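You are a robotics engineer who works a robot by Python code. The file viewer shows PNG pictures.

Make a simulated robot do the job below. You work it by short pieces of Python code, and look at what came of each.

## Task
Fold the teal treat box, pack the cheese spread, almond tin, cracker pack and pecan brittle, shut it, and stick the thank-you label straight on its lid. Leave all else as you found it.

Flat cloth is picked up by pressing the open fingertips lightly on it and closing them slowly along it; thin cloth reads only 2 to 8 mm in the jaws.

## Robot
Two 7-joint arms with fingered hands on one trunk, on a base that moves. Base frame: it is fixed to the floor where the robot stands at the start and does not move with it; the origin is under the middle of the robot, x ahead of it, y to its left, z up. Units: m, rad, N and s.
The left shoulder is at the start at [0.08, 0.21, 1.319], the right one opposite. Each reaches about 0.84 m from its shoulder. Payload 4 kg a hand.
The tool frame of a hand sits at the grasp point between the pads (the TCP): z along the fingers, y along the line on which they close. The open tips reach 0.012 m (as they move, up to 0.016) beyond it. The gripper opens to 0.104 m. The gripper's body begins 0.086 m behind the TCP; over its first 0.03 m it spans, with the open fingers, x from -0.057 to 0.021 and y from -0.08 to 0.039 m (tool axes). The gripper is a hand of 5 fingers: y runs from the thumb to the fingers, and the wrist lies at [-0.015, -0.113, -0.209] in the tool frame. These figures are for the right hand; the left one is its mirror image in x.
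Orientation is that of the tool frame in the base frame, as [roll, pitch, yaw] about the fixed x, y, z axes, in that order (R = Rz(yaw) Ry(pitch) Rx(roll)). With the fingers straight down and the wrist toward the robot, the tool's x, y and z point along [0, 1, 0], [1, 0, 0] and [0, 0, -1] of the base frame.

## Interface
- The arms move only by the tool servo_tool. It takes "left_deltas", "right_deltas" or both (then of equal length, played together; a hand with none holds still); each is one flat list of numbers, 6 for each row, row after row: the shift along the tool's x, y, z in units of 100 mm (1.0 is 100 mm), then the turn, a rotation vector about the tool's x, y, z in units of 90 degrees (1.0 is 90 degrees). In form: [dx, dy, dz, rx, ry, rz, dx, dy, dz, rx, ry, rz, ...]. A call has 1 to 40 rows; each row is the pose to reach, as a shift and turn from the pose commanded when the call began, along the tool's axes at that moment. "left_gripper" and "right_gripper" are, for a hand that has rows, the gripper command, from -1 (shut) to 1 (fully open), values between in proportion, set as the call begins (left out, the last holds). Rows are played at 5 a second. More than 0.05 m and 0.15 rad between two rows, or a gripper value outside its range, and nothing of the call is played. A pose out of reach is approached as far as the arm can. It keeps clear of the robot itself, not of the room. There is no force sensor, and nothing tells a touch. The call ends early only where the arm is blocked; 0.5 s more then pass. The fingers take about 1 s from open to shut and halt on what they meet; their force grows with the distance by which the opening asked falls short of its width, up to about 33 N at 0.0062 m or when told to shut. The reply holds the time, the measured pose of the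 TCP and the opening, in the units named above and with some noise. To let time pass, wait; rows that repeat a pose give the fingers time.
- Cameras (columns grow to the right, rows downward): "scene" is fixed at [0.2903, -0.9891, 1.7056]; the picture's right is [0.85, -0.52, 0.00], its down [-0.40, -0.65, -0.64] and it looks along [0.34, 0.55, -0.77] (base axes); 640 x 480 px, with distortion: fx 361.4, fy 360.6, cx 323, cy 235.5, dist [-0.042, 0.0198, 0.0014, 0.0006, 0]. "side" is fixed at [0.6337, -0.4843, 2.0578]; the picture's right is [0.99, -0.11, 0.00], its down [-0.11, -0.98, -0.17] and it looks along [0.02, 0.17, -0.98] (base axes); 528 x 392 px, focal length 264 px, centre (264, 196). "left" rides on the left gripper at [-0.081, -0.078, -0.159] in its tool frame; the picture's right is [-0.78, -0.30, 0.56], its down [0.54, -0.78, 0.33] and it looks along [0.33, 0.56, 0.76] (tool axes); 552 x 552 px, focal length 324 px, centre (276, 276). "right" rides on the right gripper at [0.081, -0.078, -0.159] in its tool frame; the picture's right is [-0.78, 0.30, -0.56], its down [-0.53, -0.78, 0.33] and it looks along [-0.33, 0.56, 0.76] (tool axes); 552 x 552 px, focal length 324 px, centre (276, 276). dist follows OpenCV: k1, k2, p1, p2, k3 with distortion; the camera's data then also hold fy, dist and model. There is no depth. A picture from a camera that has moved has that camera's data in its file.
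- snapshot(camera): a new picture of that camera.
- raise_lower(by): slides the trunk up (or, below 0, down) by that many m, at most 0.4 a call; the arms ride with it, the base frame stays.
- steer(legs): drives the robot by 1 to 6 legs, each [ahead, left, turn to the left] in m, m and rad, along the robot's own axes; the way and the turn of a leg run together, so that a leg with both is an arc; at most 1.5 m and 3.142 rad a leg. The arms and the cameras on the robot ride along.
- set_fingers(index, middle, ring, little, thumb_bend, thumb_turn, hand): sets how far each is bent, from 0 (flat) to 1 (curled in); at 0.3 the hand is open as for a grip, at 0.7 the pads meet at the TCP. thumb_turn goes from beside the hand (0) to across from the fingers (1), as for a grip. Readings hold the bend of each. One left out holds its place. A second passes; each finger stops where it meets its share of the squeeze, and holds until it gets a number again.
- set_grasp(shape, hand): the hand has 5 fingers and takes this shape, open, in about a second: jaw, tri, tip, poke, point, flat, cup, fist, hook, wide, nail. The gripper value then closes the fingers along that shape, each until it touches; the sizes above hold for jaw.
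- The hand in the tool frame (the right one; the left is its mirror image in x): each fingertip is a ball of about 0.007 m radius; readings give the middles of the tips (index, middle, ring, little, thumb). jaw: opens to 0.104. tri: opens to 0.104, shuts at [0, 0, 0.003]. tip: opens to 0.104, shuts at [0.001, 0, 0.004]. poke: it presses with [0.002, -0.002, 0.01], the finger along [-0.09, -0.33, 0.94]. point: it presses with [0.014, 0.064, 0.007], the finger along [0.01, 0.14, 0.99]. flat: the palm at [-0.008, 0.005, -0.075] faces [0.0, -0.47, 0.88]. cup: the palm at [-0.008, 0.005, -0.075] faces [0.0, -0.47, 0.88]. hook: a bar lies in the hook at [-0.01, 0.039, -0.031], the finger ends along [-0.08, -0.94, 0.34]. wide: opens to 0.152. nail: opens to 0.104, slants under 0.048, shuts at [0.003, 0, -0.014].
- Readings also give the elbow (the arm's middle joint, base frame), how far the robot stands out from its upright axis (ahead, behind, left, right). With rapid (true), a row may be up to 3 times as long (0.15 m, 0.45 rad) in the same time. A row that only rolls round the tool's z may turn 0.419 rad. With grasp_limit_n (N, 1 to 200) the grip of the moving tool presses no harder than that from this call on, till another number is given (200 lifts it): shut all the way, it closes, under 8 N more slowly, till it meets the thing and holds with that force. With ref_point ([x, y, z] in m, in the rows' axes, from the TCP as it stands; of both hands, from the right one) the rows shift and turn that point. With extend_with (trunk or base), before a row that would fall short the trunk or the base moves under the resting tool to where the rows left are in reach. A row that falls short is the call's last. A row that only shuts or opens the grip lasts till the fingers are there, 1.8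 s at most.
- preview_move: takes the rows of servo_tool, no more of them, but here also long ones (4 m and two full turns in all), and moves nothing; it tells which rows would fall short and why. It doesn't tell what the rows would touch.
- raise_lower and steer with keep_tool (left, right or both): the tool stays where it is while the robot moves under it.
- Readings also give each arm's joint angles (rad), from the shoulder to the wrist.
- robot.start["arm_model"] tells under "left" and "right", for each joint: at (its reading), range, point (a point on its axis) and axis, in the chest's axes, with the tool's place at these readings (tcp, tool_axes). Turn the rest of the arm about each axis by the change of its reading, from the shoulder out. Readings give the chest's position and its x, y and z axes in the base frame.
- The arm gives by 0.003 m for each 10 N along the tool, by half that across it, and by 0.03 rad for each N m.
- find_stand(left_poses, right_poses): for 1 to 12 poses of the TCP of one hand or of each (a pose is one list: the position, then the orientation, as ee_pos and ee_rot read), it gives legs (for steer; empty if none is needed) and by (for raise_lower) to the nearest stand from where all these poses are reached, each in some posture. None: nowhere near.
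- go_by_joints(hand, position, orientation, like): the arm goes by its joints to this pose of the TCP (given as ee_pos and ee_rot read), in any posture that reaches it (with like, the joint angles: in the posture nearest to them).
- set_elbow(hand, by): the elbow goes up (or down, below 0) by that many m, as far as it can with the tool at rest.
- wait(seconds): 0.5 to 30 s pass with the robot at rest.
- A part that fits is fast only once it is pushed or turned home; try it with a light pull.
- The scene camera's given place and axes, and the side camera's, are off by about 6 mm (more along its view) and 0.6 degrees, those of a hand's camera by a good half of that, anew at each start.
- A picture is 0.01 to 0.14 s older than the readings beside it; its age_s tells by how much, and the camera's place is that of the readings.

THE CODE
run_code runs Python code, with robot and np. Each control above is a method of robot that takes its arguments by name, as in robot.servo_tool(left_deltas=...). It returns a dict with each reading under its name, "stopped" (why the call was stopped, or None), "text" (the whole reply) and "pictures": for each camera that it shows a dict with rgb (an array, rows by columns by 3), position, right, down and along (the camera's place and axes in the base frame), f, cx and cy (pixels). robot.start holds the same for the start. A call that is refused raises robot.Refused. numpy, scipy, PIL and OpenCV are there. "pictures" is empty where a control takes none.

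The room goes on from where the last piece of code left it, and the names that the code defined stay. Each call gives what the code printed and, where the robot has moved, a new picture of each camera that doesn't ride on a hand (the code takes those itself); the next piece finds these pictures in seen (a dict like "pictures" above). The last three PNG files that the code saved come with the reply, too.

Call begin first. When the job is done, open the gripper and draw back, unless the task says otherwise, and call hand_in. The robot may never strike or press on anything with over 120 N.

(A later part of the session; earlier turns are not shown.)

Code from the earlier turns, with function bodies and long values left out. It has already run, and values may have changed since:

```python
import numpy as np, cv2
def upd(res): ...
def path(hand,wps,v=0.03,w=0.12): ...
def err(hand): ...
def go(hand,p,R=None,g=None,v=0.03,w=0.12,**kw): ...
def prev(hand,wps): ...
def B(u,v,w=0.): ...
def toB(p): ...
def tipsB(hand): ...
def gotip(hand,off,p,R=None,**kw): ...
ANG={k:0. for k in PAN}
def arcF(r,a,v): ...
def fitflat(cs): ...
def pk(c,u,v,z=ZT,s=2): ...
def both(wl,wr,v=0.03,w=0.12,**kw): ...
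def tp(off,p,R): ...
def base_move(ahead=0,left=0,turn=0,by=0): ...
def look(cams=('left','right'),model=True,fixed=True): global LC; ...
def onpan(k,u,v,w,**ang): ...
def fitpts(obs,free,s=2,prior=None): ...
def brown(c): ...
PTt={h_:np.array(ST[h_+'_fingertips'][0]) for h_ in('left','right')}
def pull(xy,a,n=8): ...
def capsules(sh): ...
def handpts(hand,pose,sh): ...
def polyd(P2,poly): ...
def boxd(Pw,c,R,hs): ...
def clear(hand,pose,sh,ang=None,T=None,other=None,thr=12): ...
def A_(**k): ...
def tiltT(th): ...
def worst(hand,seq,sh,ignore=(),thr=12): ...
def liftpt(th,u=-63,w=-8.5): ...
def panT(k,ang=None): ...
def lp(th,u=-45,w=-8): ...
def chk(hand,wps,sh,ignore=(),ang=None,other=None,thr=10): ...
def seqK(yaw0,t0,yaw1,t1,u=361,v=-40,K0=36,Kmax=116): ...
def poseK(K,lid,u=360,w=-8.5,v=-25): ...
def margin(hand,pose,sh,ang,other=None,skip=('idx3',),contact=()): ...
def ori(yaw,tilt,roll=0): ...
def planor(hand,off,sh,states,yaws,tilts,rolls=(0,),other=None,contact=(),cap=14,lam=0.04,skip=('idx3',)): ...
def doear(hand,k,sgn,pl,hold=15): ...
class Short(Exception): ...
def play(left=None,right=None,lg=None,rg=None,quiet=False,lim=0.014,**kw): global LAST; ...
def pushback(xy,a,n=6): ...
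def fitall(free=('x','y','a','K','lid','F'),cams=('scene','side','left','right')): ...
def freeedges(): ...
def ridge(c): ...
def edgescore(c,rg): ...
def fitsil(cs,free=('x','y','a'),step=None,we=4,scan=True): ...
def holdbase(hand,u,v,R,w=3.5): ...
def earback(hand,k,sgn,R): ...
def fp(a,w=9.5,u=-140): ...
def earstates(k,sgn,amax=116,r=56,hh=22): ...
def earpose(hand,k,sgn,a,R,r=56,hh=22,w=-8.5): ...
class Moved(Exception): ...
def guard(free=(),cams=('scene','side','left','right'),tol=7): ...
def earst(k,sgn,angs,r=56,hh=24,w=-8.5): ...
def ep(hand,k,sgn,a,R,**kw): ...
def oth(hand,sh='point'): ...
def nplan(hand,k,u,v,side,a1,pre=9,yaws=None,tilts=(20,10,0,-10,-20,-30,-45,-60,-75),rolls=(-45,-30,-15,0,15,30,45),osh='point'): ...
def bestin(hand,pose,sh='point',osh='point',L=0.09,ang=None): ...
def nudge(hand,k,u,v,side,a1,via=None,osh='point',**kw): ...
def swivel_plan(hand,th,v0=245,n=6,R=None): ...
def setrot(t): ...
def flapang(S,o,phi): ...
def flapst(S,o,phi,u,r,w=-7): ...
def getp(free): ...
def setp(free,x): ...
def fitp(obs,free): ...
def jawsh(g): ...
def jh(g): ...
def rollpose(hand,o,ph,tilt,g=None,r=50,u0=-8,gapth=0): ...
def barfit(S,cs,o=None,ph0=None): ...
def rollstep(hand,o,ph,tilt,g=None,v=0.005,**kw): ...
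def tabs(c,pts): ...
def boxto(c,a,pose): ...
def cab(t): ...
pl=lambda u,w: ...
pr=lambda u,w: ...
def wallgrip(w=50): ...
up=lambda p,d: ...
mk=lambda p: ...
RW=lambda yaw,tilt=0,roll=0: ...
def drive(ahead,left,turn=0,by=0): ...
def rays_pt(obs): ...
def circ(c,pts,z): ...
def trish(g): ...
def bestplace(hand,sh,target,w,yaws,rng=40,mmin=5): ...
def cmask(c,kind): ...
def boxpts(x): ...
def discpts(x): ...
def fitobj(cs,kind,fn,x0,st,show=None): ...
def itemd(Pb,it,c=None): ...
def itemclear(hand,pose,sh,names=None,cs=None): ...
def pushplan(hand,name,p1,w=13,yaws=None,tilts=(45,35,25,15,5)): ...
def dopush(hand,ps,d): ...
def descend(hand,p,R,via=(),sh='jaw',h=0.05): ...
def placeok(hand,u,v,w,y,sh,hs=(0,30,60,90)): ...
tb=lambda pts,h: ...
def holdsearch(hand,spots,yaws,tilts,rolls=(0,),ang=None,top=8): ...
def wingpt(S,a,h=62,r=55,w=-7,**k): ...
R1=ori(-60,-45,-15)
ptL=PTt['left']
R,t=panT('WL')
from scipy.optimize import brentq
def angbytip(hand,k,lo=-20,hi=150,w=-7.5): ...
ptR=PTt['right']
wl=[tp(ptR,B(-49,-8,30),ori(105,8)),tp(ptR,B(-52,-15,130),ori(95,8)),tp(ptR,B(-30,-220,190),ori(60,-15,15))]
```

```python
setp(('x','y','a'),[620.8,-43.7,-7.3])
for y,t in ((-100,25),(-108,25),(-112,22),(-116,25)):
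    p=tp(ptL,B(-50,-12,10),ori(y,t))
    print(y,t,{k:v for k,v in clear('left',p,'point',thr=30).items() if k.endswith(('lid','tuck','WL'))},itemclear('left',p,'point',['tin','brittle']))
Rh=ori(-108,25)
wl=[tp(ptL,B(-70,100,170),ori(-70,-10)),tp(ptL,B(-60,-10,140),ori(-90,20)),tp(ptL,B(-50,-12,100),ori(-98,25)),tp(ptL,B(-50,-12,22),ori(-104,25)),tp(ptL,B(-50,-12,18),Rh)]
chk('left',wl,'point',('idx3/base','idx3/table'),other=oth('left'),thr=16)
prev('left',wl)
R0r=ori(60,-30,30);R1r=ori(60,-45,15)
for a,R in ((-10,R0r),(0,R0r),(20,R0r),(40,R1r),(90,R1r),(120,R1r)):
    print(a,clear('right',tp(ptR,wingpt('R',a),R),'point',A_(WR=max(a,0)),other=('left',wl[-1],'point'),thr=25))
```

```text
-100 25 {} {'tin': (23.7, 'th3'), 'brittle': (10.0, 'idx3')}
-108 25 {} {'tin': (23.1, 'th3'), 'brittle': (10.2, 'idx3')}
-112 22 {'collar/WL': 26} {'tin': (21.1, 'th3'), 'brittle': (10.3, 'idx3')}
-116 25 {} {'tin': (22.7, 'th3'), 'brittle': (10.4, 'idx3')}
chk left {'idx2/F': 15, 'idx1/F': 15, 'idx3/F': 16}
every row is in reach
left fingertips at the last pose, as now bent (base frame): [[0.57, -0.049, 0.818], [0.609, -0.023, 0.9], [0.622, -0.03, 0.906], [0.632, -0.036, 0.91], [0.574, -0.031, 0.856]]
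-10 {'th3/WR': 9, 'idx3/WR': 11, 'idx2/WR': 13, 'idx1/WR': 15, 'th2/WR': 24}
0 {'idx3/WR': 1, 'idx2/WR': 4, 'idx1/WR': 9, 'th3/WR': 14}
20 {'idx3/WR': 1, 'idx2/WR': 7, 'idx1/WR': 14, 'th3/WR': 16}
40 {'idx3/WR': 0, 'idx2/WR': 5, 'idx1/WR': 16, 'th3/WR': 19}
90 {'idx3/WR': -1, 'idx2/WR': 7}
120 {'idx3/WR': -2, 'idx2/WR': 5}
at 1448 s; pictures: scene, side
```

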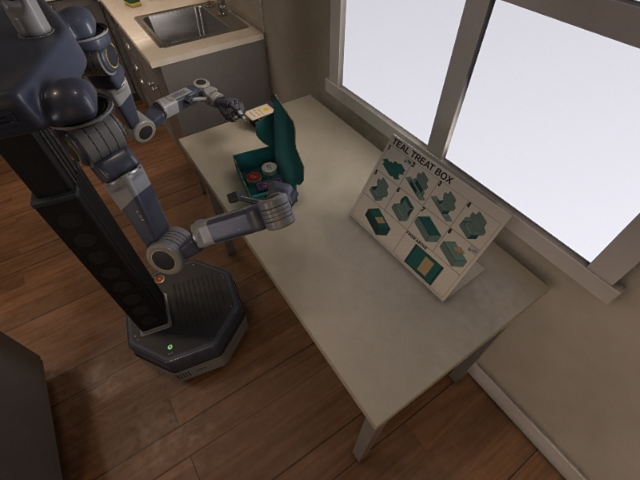

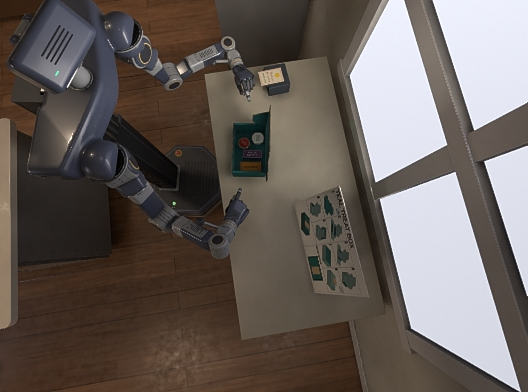

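```python
Rh=ori(-104,23)
wl=[tp(ptL,B(-70,100,170),ori(-70,-10)),tp(ptL,B(-60,-10,140),ori(-90,20)),tp(ptL,B(-50,-12,100),ori(-98,23)),tp(ptL,B(-50,-12,20),Rh)]
play(left=path('left',wl[:3],0.02,0.1));play(left=path('left',wl[3:],0.01,0.05))
gotip('left',ptL,B(-50,-12,3.5),v=0.004)
print(tipsB('left')[0])
wr=[tp(ptR,B(70,-235,180),R0r),tp(ptR,B(104,-215,145),R0r),tp(ptR,wingpt('R',-10,h=56,r=53),R0r)]
chk('right',wr,'point',(),other=oth('right'),thr=14)
play(right=path('right',wr,0.02,0.1))
wr=[tp(ptR,wingpt('R',a,h=56,r=53),R0r) for a in (0,10,20)]+[tp(ptR,wingpt('R',30,h=56,r=53),ori(60,-37,22)),tp(ptR,wingpt('R',40,h=56,r=54),R1r)]
play(right=path('right',wr,0.004,0.04))
robot.wait(seconds=0.5)
ANG['WR']=27;ANG['lid']=6;ANG['K']=89
fitall(('x','y','a','K','lid','WR'),('scene','side','right'))
R,t=panT('WR');print((tipsB('right')[0]-t)@R)
look(('right',))
```

```text
left [0.6004 0.0035 0.9254] err mm [2.3 0.7 1. ] deg [0.2 0.  0.2] gap 0.0961
left [ 0.6039 -0.0001  0.8459] err mm [0.5 0.3 1.5] deg [ 0.2 -0.   0.2] gap 0.0961
left [ 0.6033 -0.0005  0.834 ] err mm [-0.1 -0.1  6.1] deg [-1.1  0.3  0.2] gap 0.0
[-50.  -11.3  11.2]
chk right {'th3/WR': 7, 'idx3/WR': 10, 'idx2/WR': 13, 'idx1/WR': 14}
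right [ 0.6658 -0.255   0.9003] err mm [-0.1  1.4  0.6] deg [-0.   0.2  0.2] gap 0.0
right [ 0.6317 -0.242   0.8897] err mm [-0.1 -0.2  0.6] deg [0.3 0.  0. ] gap 0.0
fit {'x': 621.1, 'y': -43.7, 'a': -8.4, 'K': 91.6, 'lid': 6.7, 'WR': 21.4}
[ 214.6583 -154.491    -8.3627]
at 1463 s; pictures: scene, side, r.png, s.png
```

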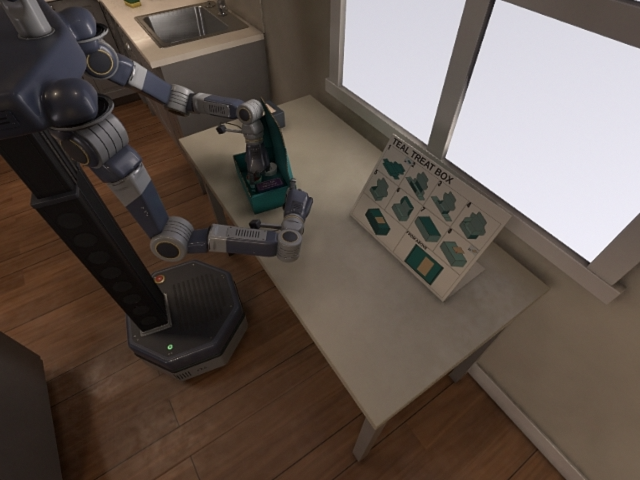

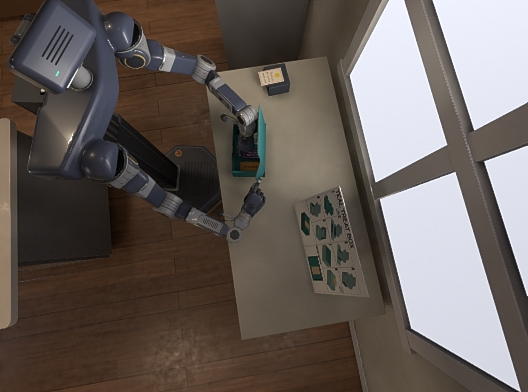

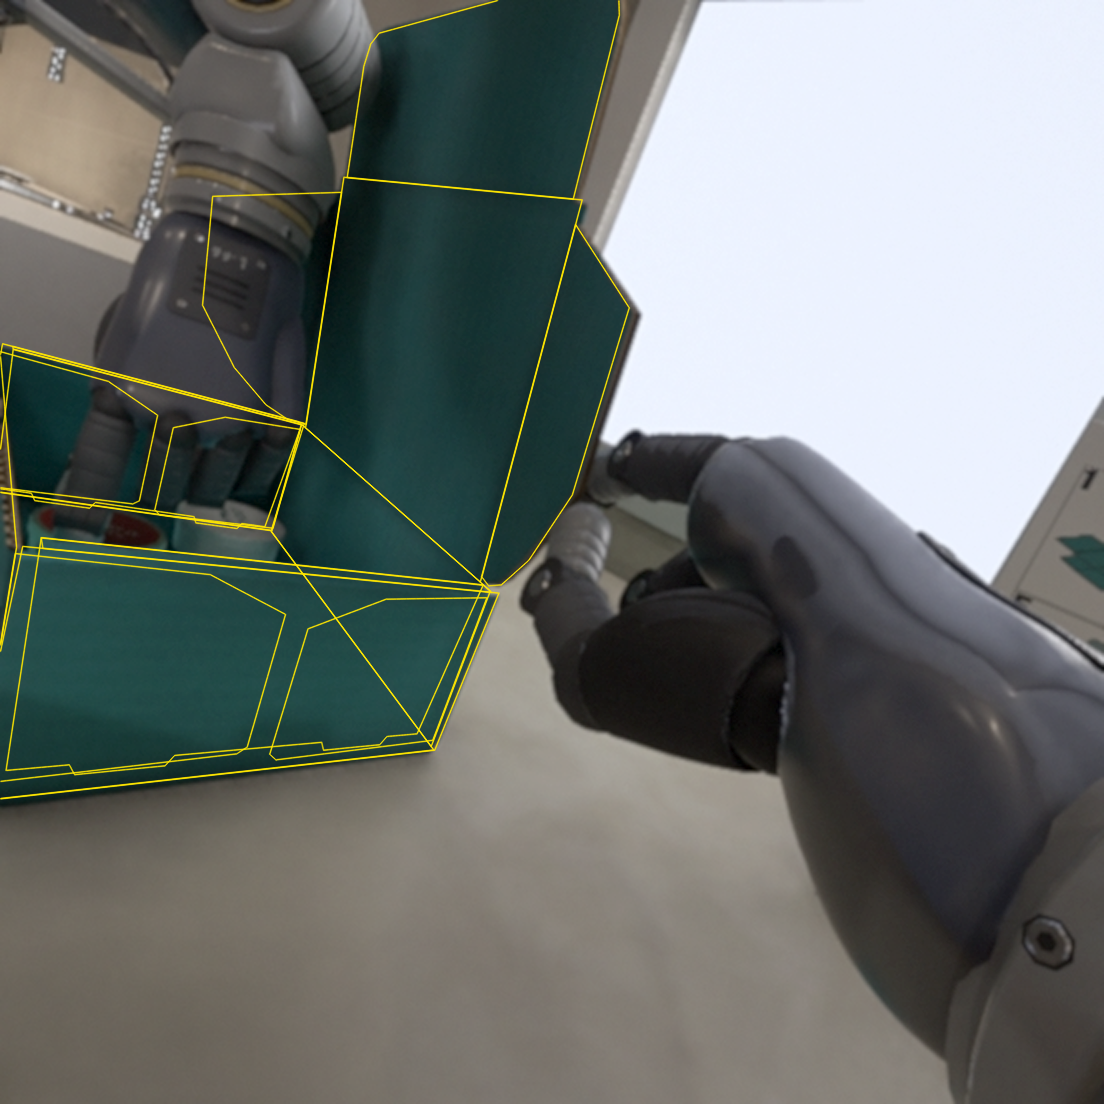

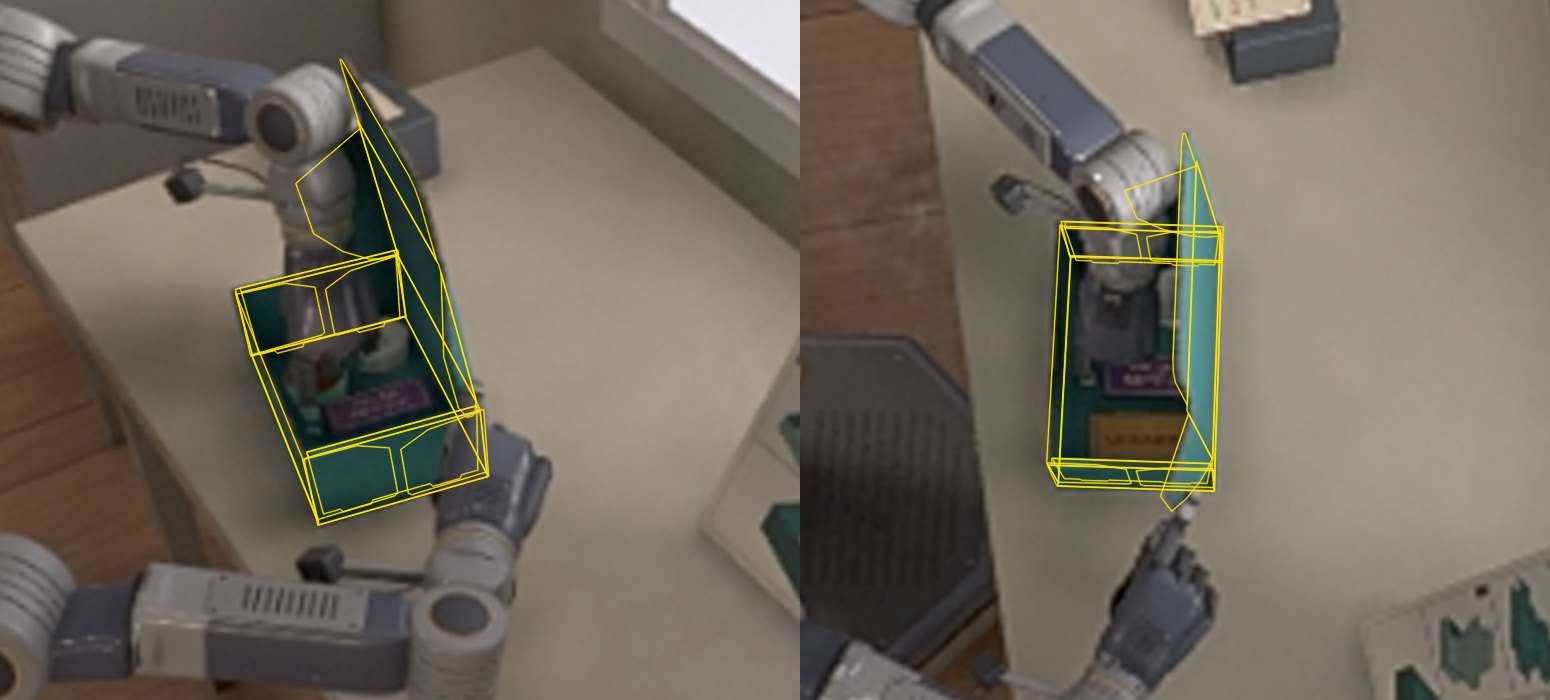

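```python
wr=[tp(ptR,wingpt('R',a,h=59,r=r,K=K,lid=l),R1r) for a,r,K,l in ((32,48,91.6,6.7),(45,51,91.6,6.5),(58,53,91,6),(70,54,90,5),(80,54,89.5,4),(91,54,89,3.5))]
play(right=path('right',wr,0.004,0.04))
robot.wait(seconds=0.5)
ANG.update(WR=88,K=89,lid=3.5)
fitall(('x','y','a','K','lid','WR'),('scene','side','right'))
R,t=panT('WR');print((tipsB('right')[0]-t)@R,angbytip('right','WR'))
look(('right',))
```

```text
right [ 0.6001 -0.1982  0.8903] err mm [-0.4  0.2  1.4] deg [ 0.3 -0.   0. ] gap 0.0961
fit {'x': 617.5, 'y': -44.7, 'a': -8.3, 'K': 91.4, 'lid': 3.9, 'WR': 97.8}
[ 216.9448 -153.5021  -10.9801] 93.30857289970545
at 1468 s; pictures: scene, side, r.png, s.png
```

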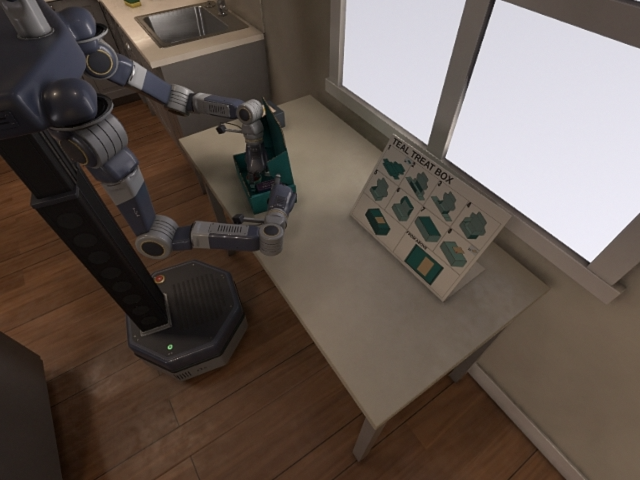

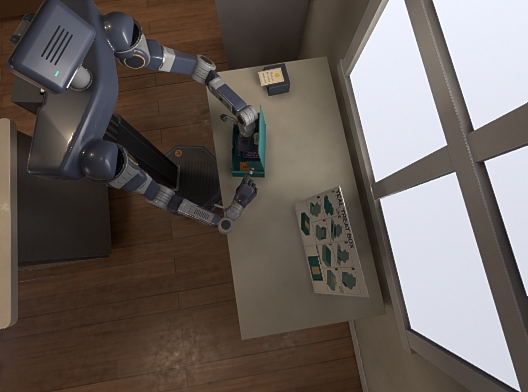

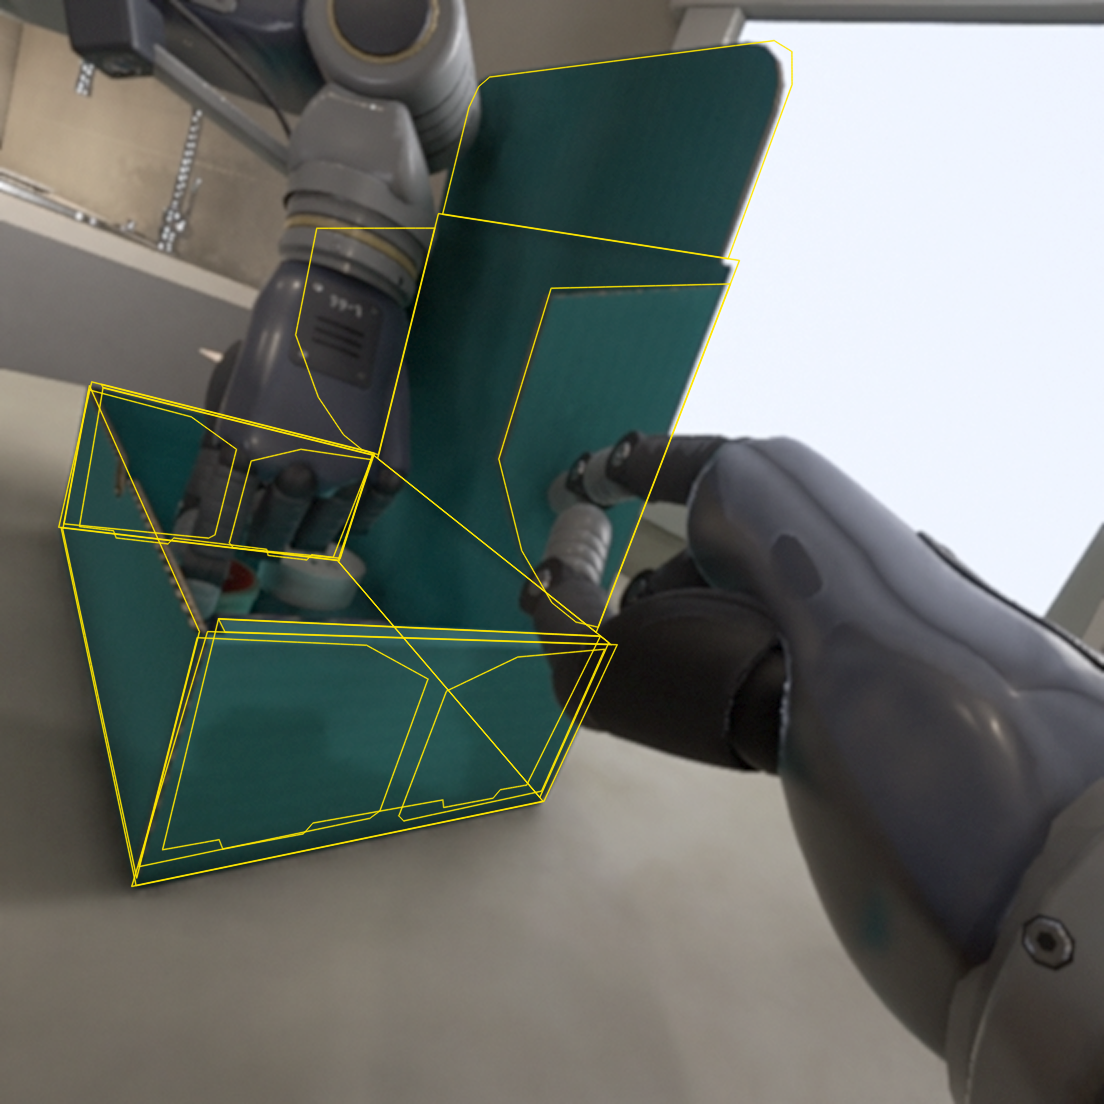

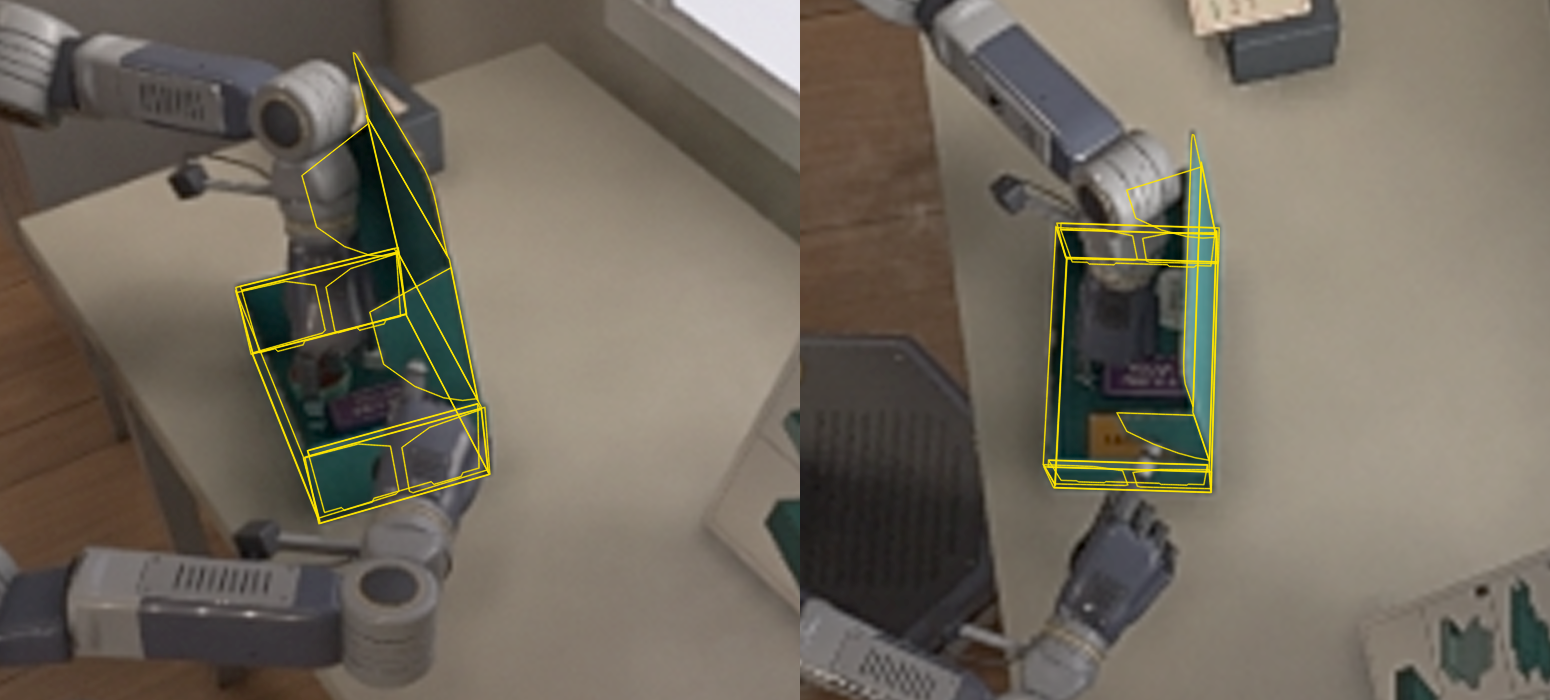

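```python
setp(('x','y','a'),[619.5,-43.0,-8.2]);ANG.update(K=90,lid=4.5,WR=91)
print(angbytip('right','WR'))
wr=[tp(ptR,wingpt('R',a,h=61,r=r,K=K,lid=l,w=-7),R1r) for a,r,K,l in ((100,48,89,4.5),(108,49,88,4.5),(116,50,87,4.5))]
play(right=path('right',wr,0.003,0.04))
robot.wait(seconds=0.5)
ANG.update(K=87,WR=116)
fitall(('K','lid'),('scene','side','right'))
ANG['WR']=angbytip('right','WR');R,t=panT('WR');print((tipsB('right')[0]-t)@R,ANG['WR'])
look(('right',))
```

```text
90.69015758013113
right [ 0.6109 -0.1773  0.8921] err mm [-0.9  0.2  0.2] deg [ 0.3 -0.1  0.2] gap 0.0
fit {'K': 86.4, 'lid': 6.1}
[ 216.9991 -160.06     -7.5   ] 115.97168228216663
at 1471 s; pictures: scene, side, r.png, s.png
```

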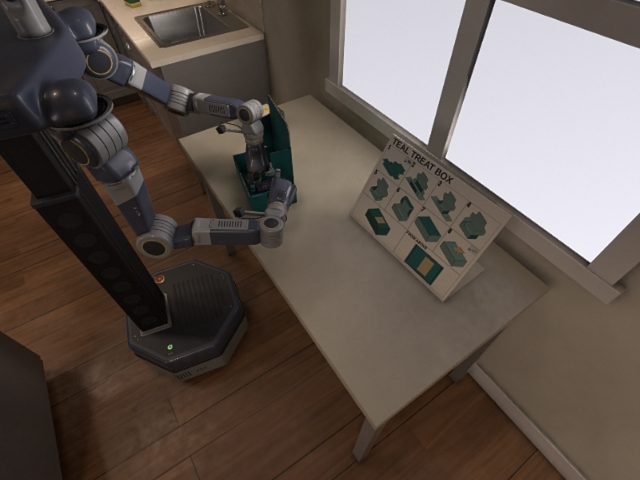

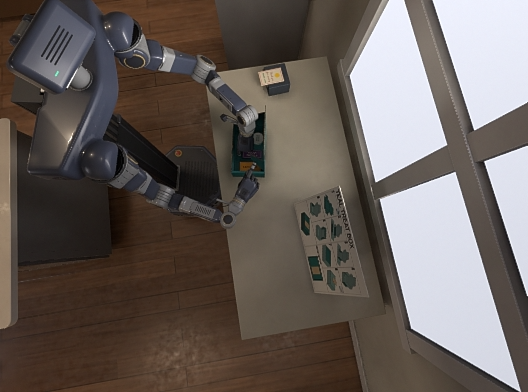

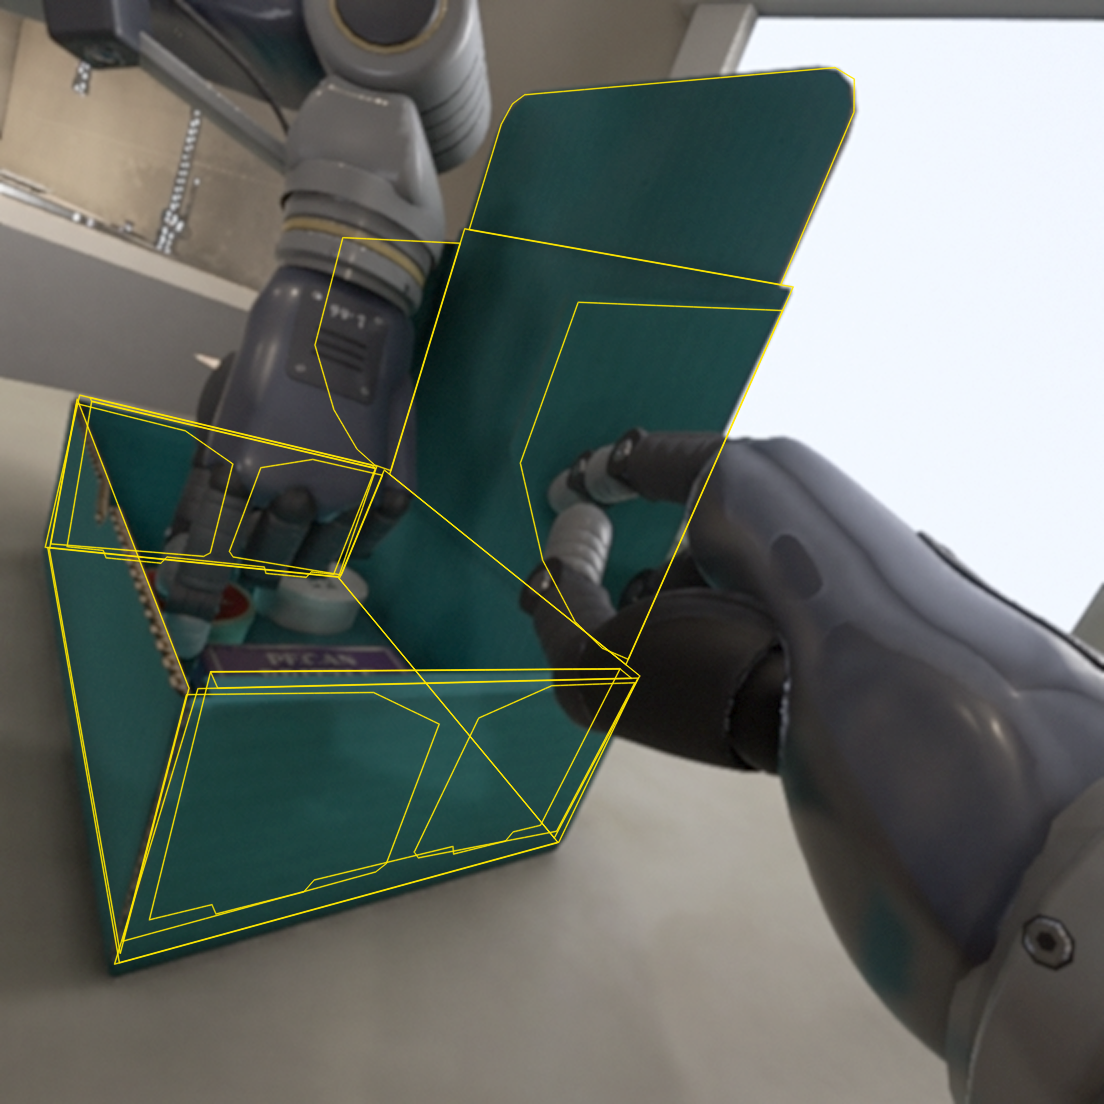

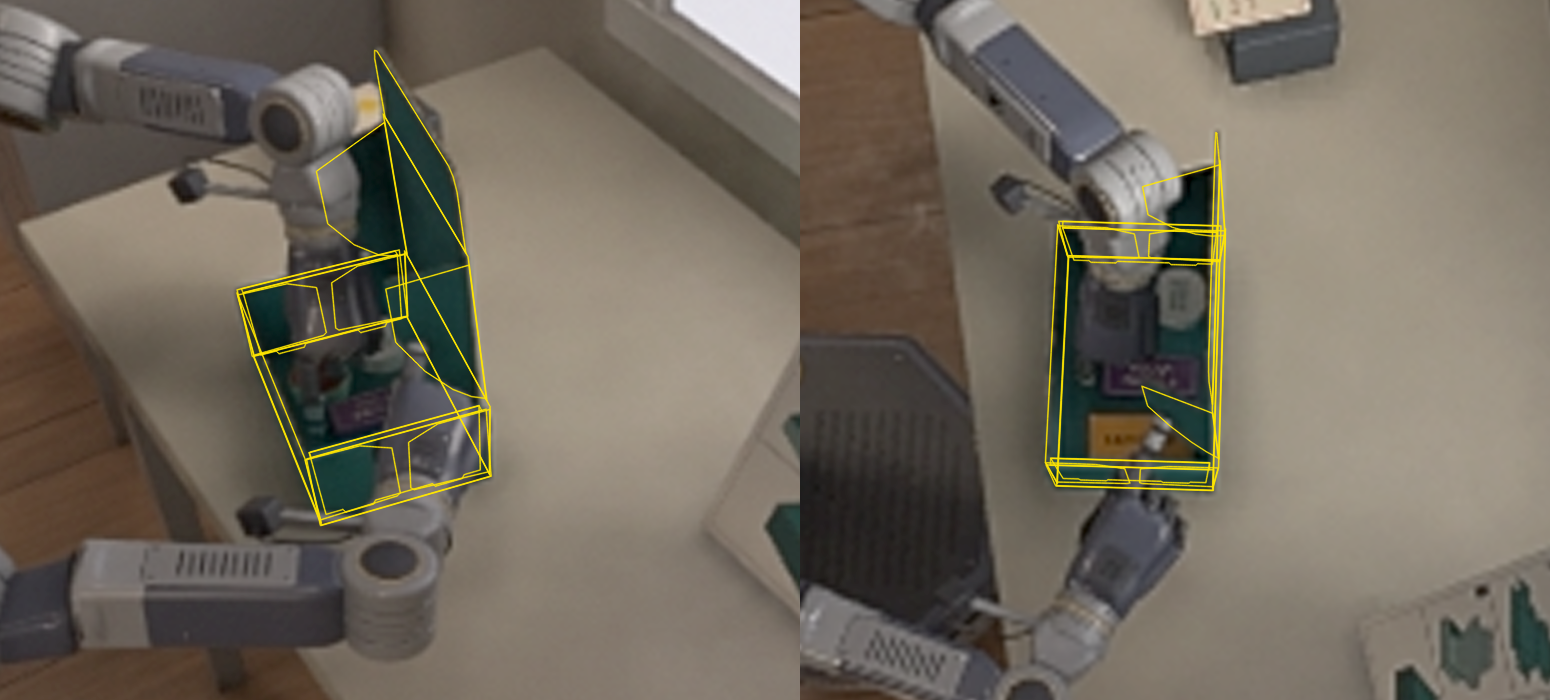

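```python
upd(robot.wait(seconds=16))
wr=[tp(ptR,wingpt('R',a,h=61,r=51),R1r) for a in (108,100,90,80,70)]
play(right=path('right',wr,0.003,0.04))
gotip('right',ptR,B(-10,-190,175),R1r,v=0.015)
gotip('left',ptL,B(-50,-12,22),v=0.004)
wl=[tp(ptL,B(-50,-12,100),ori(-98,23)),tp(ptL,B(-65,-10,140),ori(-85,20)),tp(ptL,B(-90,90,230),ori(-40,-20))]
chk('left',wl,'point',ang=A_(WR=92),other=oth('left'),thr=14)
play(left=path('left',wl,0.02,0.1))
go('right',*tp(ptR,B(-90,-90,230),ori(40,-20)),v=0.02,w=0.1)
robot.wait(seconds=1)
ANG['WR']=92
fitall(('x','y','a','K','lid','WL','WR','tuck'))
look()
```

```text
right [ 0.6117 -0.2164  0.8922] err mm [2.7 0.8 1.1] deg [ 0.1 -0.   0.2] gap 0.0
right [ 0.5601 -0.267   0.9285] err mm [ 2.6 -1.1  0.7] deg [ 0.2 -0.1  0.2] gap 0.0
left [0.603  0.0013 0.8468] err mm [1.  0.2 0.4] deg [ 0.1 -0.1  0.2] gap 0.0959
chk left {'REACH': np.float64(0.195)}
left [0.5134 0.1152 1.0107] err mm [-0.6  3.   2.3] deg [ 0.1 -0.1 -0. ] gap 0.0959
right [ 0.4752 -0.1603  1.0086] err mm [0.1 1.9 0.9] deg [0.3 0.  0. ] gap 0.0
fit {'x': 618.5, 'y': -44.1, 'a': -8.0, 'K': 86.5, 'lid': 5.6, 'WL': 97.3, 'WR': 96.9, 'tuck': -3.0}
at 1501 s; pictures: scene, side, l.png, r.png, s.png
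```

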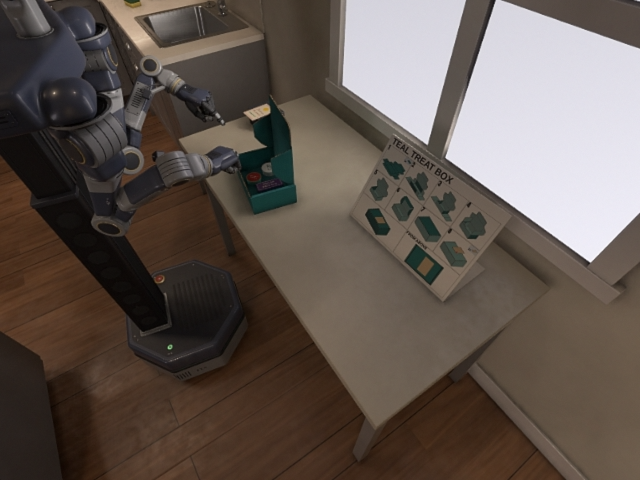

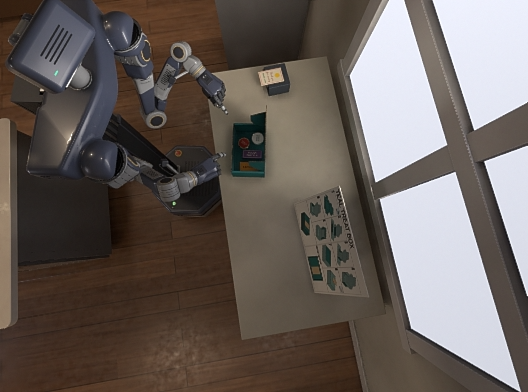

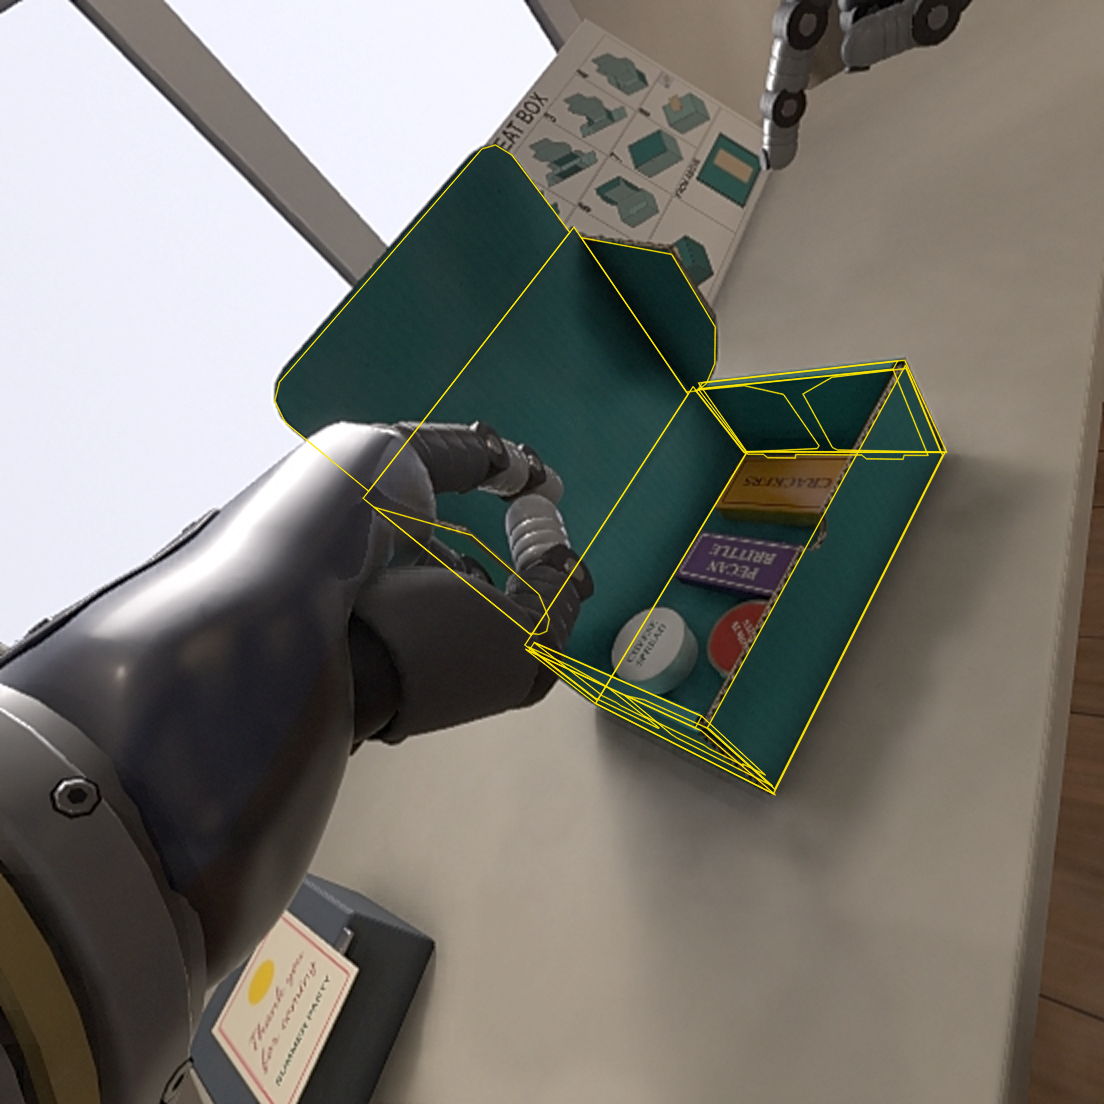

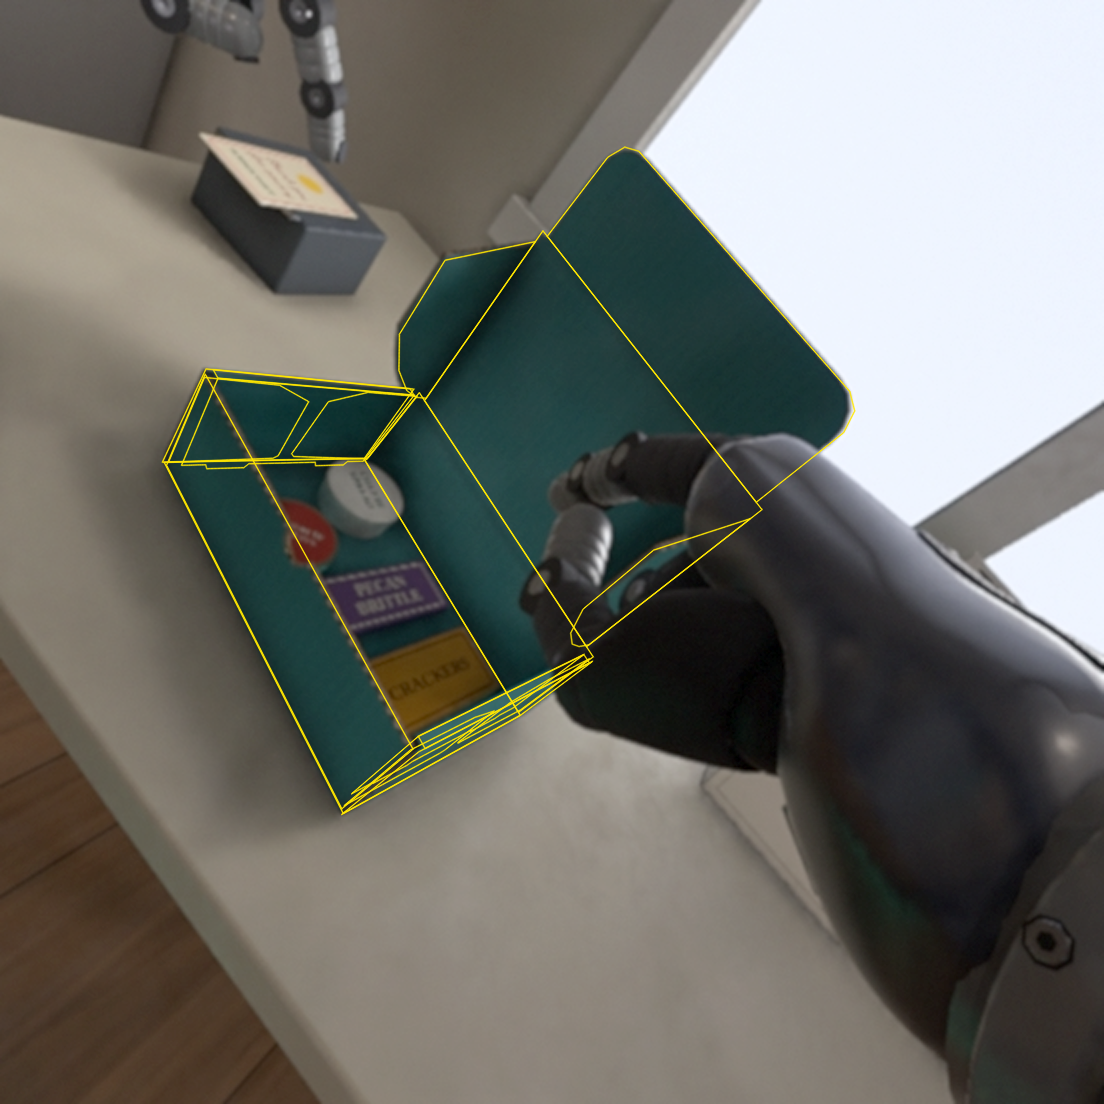

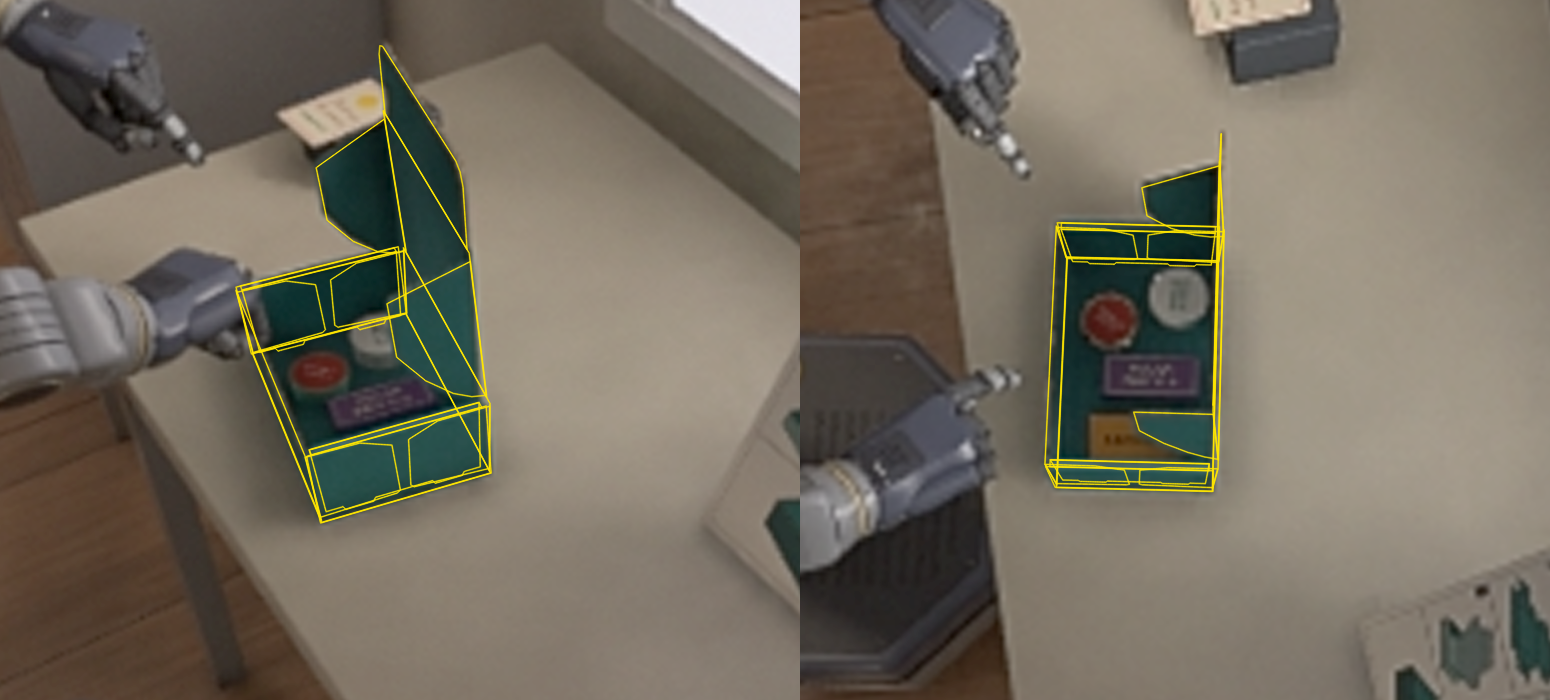

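```python
setp(('x','y','a'),[619.3,-43.8,-8.0]);ANG.update(K=86.5,lid=5,tuck=-1)
sts=[(wingpt('L',a,h=95,r=57,w=10),A_(WL=min(a,97))) for a in (110,97,91)]
print([np.round(toB(s[0])).tolist() for s in sts])
pl_=planor('left',ptL,'point',sts,range(-90,1,15),(0,-15,-30,-45,-60),(-30,-15,0,15,30),contact=('WL',))
for p,(q,a) in zip(pl_,sts): print(clear('left',p,'point',a,thr=25))
```

```text
[[29.0, 82.0, 173.0], [24.0, 94.0, 173.0], [22.0, 100.0, 173.0]]
[((-15, 0, 30), 15), ((-15, 0, 30), 14), ((-15, 0, 30), 13)]
{'idx3/WL': 12, 'mid1/WL': 16, 'mid2/WL': 17, 'idx2/WL': 19, 'th3/WL': 23, 'ring1/WL': 24}
{'idx3/WL': 0, 'idx2/WL': 6, 'idx1/WL': 15, 'th3/WL': 16, 'mid1/WL': 19, 'mid2/WL': 20}
{'idx3/WL': -1, 'idx2/WL': 6, 'idx1/WL': 15, 'th3/WL': 18, 'mid1/WL': 20, 'mid2/WL': 21}
at 1501 s; pictures: none, as the robot has not moved
```

```python
res=[]
for y in range(-75,1,15):
  for t in (0,-15,-30,-45):
    for r in (-15,0,15,30):
        ms=[]
        for a in (110,91):
            pL=tp(ptL,wingpt('L',a,h=95,r=57,w=10),ori(y,t,r));pR=tp(ptR,wingpt('R',a,h=95,r=57,w=10),ori(-y,t,-r))
            ms.append(margin('left',pL,'point',A_(WL=min(a,97),WR=min(a,97)),handpts('right',pR,'point'),('idx3',),('WL',)))
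        res.append((round(min(ms),1),y,t,r))
print(sorted(res,reverse=True)[:8])
```

```text
[(np.float64(10.4), -15, -30, 30), (np.float64(9.6), -15, -45, 30), (np.float64(9.1), -45, 0, 30), (np.float64(7.4), -30, 0, 15), (np.float64(6.9), -30, -30, 30), (np.float64(6.2), -30, -45, 30), (np.float64(6.0), -45, -15, 30), (np.float64(5.5), -15, -45, 15)]
at 1501 s; pictures: none, as the robot has not moved
```

```python
RLn=ori(-15,-30,30);RRn=ori(15,-30,-30)
def pair(u,v,w): return tp(ptL,B(u,v,w),RLn),tp(ptR,B(u,-v,w),RRn)
W=[pair(-20,80,205),pair(28,81,175)]
chk('left',[w[0] for w in W],'point',other=('right',W[1][1],'point'),thr=14);chk('right',[w[1] for w in W],'point',other=('left',W[1][0],'point'),thr=14)
prev('left',[w[0] for w in W]);prev('right',[w[1] for w in W])
both([w[0] for w in W],[w[1] for w in W],0.015,0.1)
robot.wait(seconds=0.5)
print(tipsB('left')[0],tipsB('right')[0])
for it in range(2):
    eL=err('left')[0] if it else 0;eR=err('right')[0] if it else 0
    a=91 if it else 95
    both([tp(ptL,wingpt('L',a,h=95,r=57,w=10)-eL,RLn)],[tp(ptR,wingpt('R',a,h=95,r=57,w=10)-eR,RRn)],0.002,0.05)
    print(angbytip('left','WL',w=10),angbytip('right','WR',w=10))
upd(robot.wait(seconds=1))
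both([W[1][0],W[0][0]],[W[1][1],W[0][1]],0.01,0.1)
both([tp(ptL,B(-60,110,230),ori(-40,-20))],[tp(ptR,B(-60,-110,230),ori(40,-20))],0.02,0.1)
robot.wait(seconds=1)
ANG.update(WL=92,WR=92)
fitall(('x','y','a','K','lid','WL','WR','tuck'))
look()
```

```text
chk left {'REACH': 0.188, 'idx3/WL': 11}
chk right {'REACH': 0.192, 'idx3/WR': 11}
every row is in reach
left fingertips at the last pose, as now bent (base frame): [[0.658, 0.034, 0.975], [0.582, 0.08, 1.0], [0.582, 0.092, 1.011], [0.582, 0.101, 1.019], [0.618, 0.043, 0.98]]
every row is in reach
right fingertips at the last pose, as now bent (base frame): [[0.637, -0.128, 0.975], [0.55, -0.152, 1.0], [0.547, -0.164, 1.01], [0.546, -0.172, 1.019], [0.595, -0.126, 0.979]]
left [0.6192 0.0815 0.9558] err mm [0.5 2.4 1.4] deg [-0.1 -0.  -0. ] gap 0.0959
right [ 0.5882 -0.163   0.9548] err mm [ 2.6 -0.7  0.7] deg [-0.1 -0.   0.2] gap 0.0
[ 26.6  82.9 176.9] [ 31.4 -81.7 175.3]
left [0.6178 0.0945 0.9531] err mm [1.7 0.3 0.8] deg [-0.1 -0.1 -0. ] gap 0.0959
right [ 0.5801 -0.1737  0.9515] err mm [ 1.2  2.4 -0.5] deg [-0.1 -0.1  0.1] gap 0.0
94.97607055377654 97.23798632970151
left [0.6141 0.0986 0.954 ] err mm [0.  0.7 2.6] deg [-0.1  0.1 -0. ] gap 0.0959
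right [ 0.5784 -0.1819  0.9542] err mm [2.1 0.4 1.7] deg [-0.1 -0.1  0.1] gap 0.0
91.05261613846119 88.64278468599862
left [0.5711 0.0854 0.9865] err mm [0.1 0.6 2.1] deg [-0.1 -0.  -0. ] gap 0.0959
right [ 0.5405 -0.1549  0.9848] err mm [ 2.3 -0.3  0.7] deg [-0.2 -0.1  0.2] gap 0.0
left [0.5473 0.1266 1.0102] err mm [ 1.6 -0.1  1.8] deg [-0.  -0.3 -0. ] gap 0.0959
right [ 0.5046 -0.1876  1.0092] err mm [ 2.3 -0.2  1.5] deg [0.  0.1 0.2] gap 0.0
fit {'x': 618.5, 'y': -44.6, 'a': -8.2, 'K': 87.1, 'lid': 4.9, 'WL': 91.0, 'WR': 91.3, 'tuck': -1.2}
at 1517 s; pictures: scene, side, l.png, r.png, s.png
```

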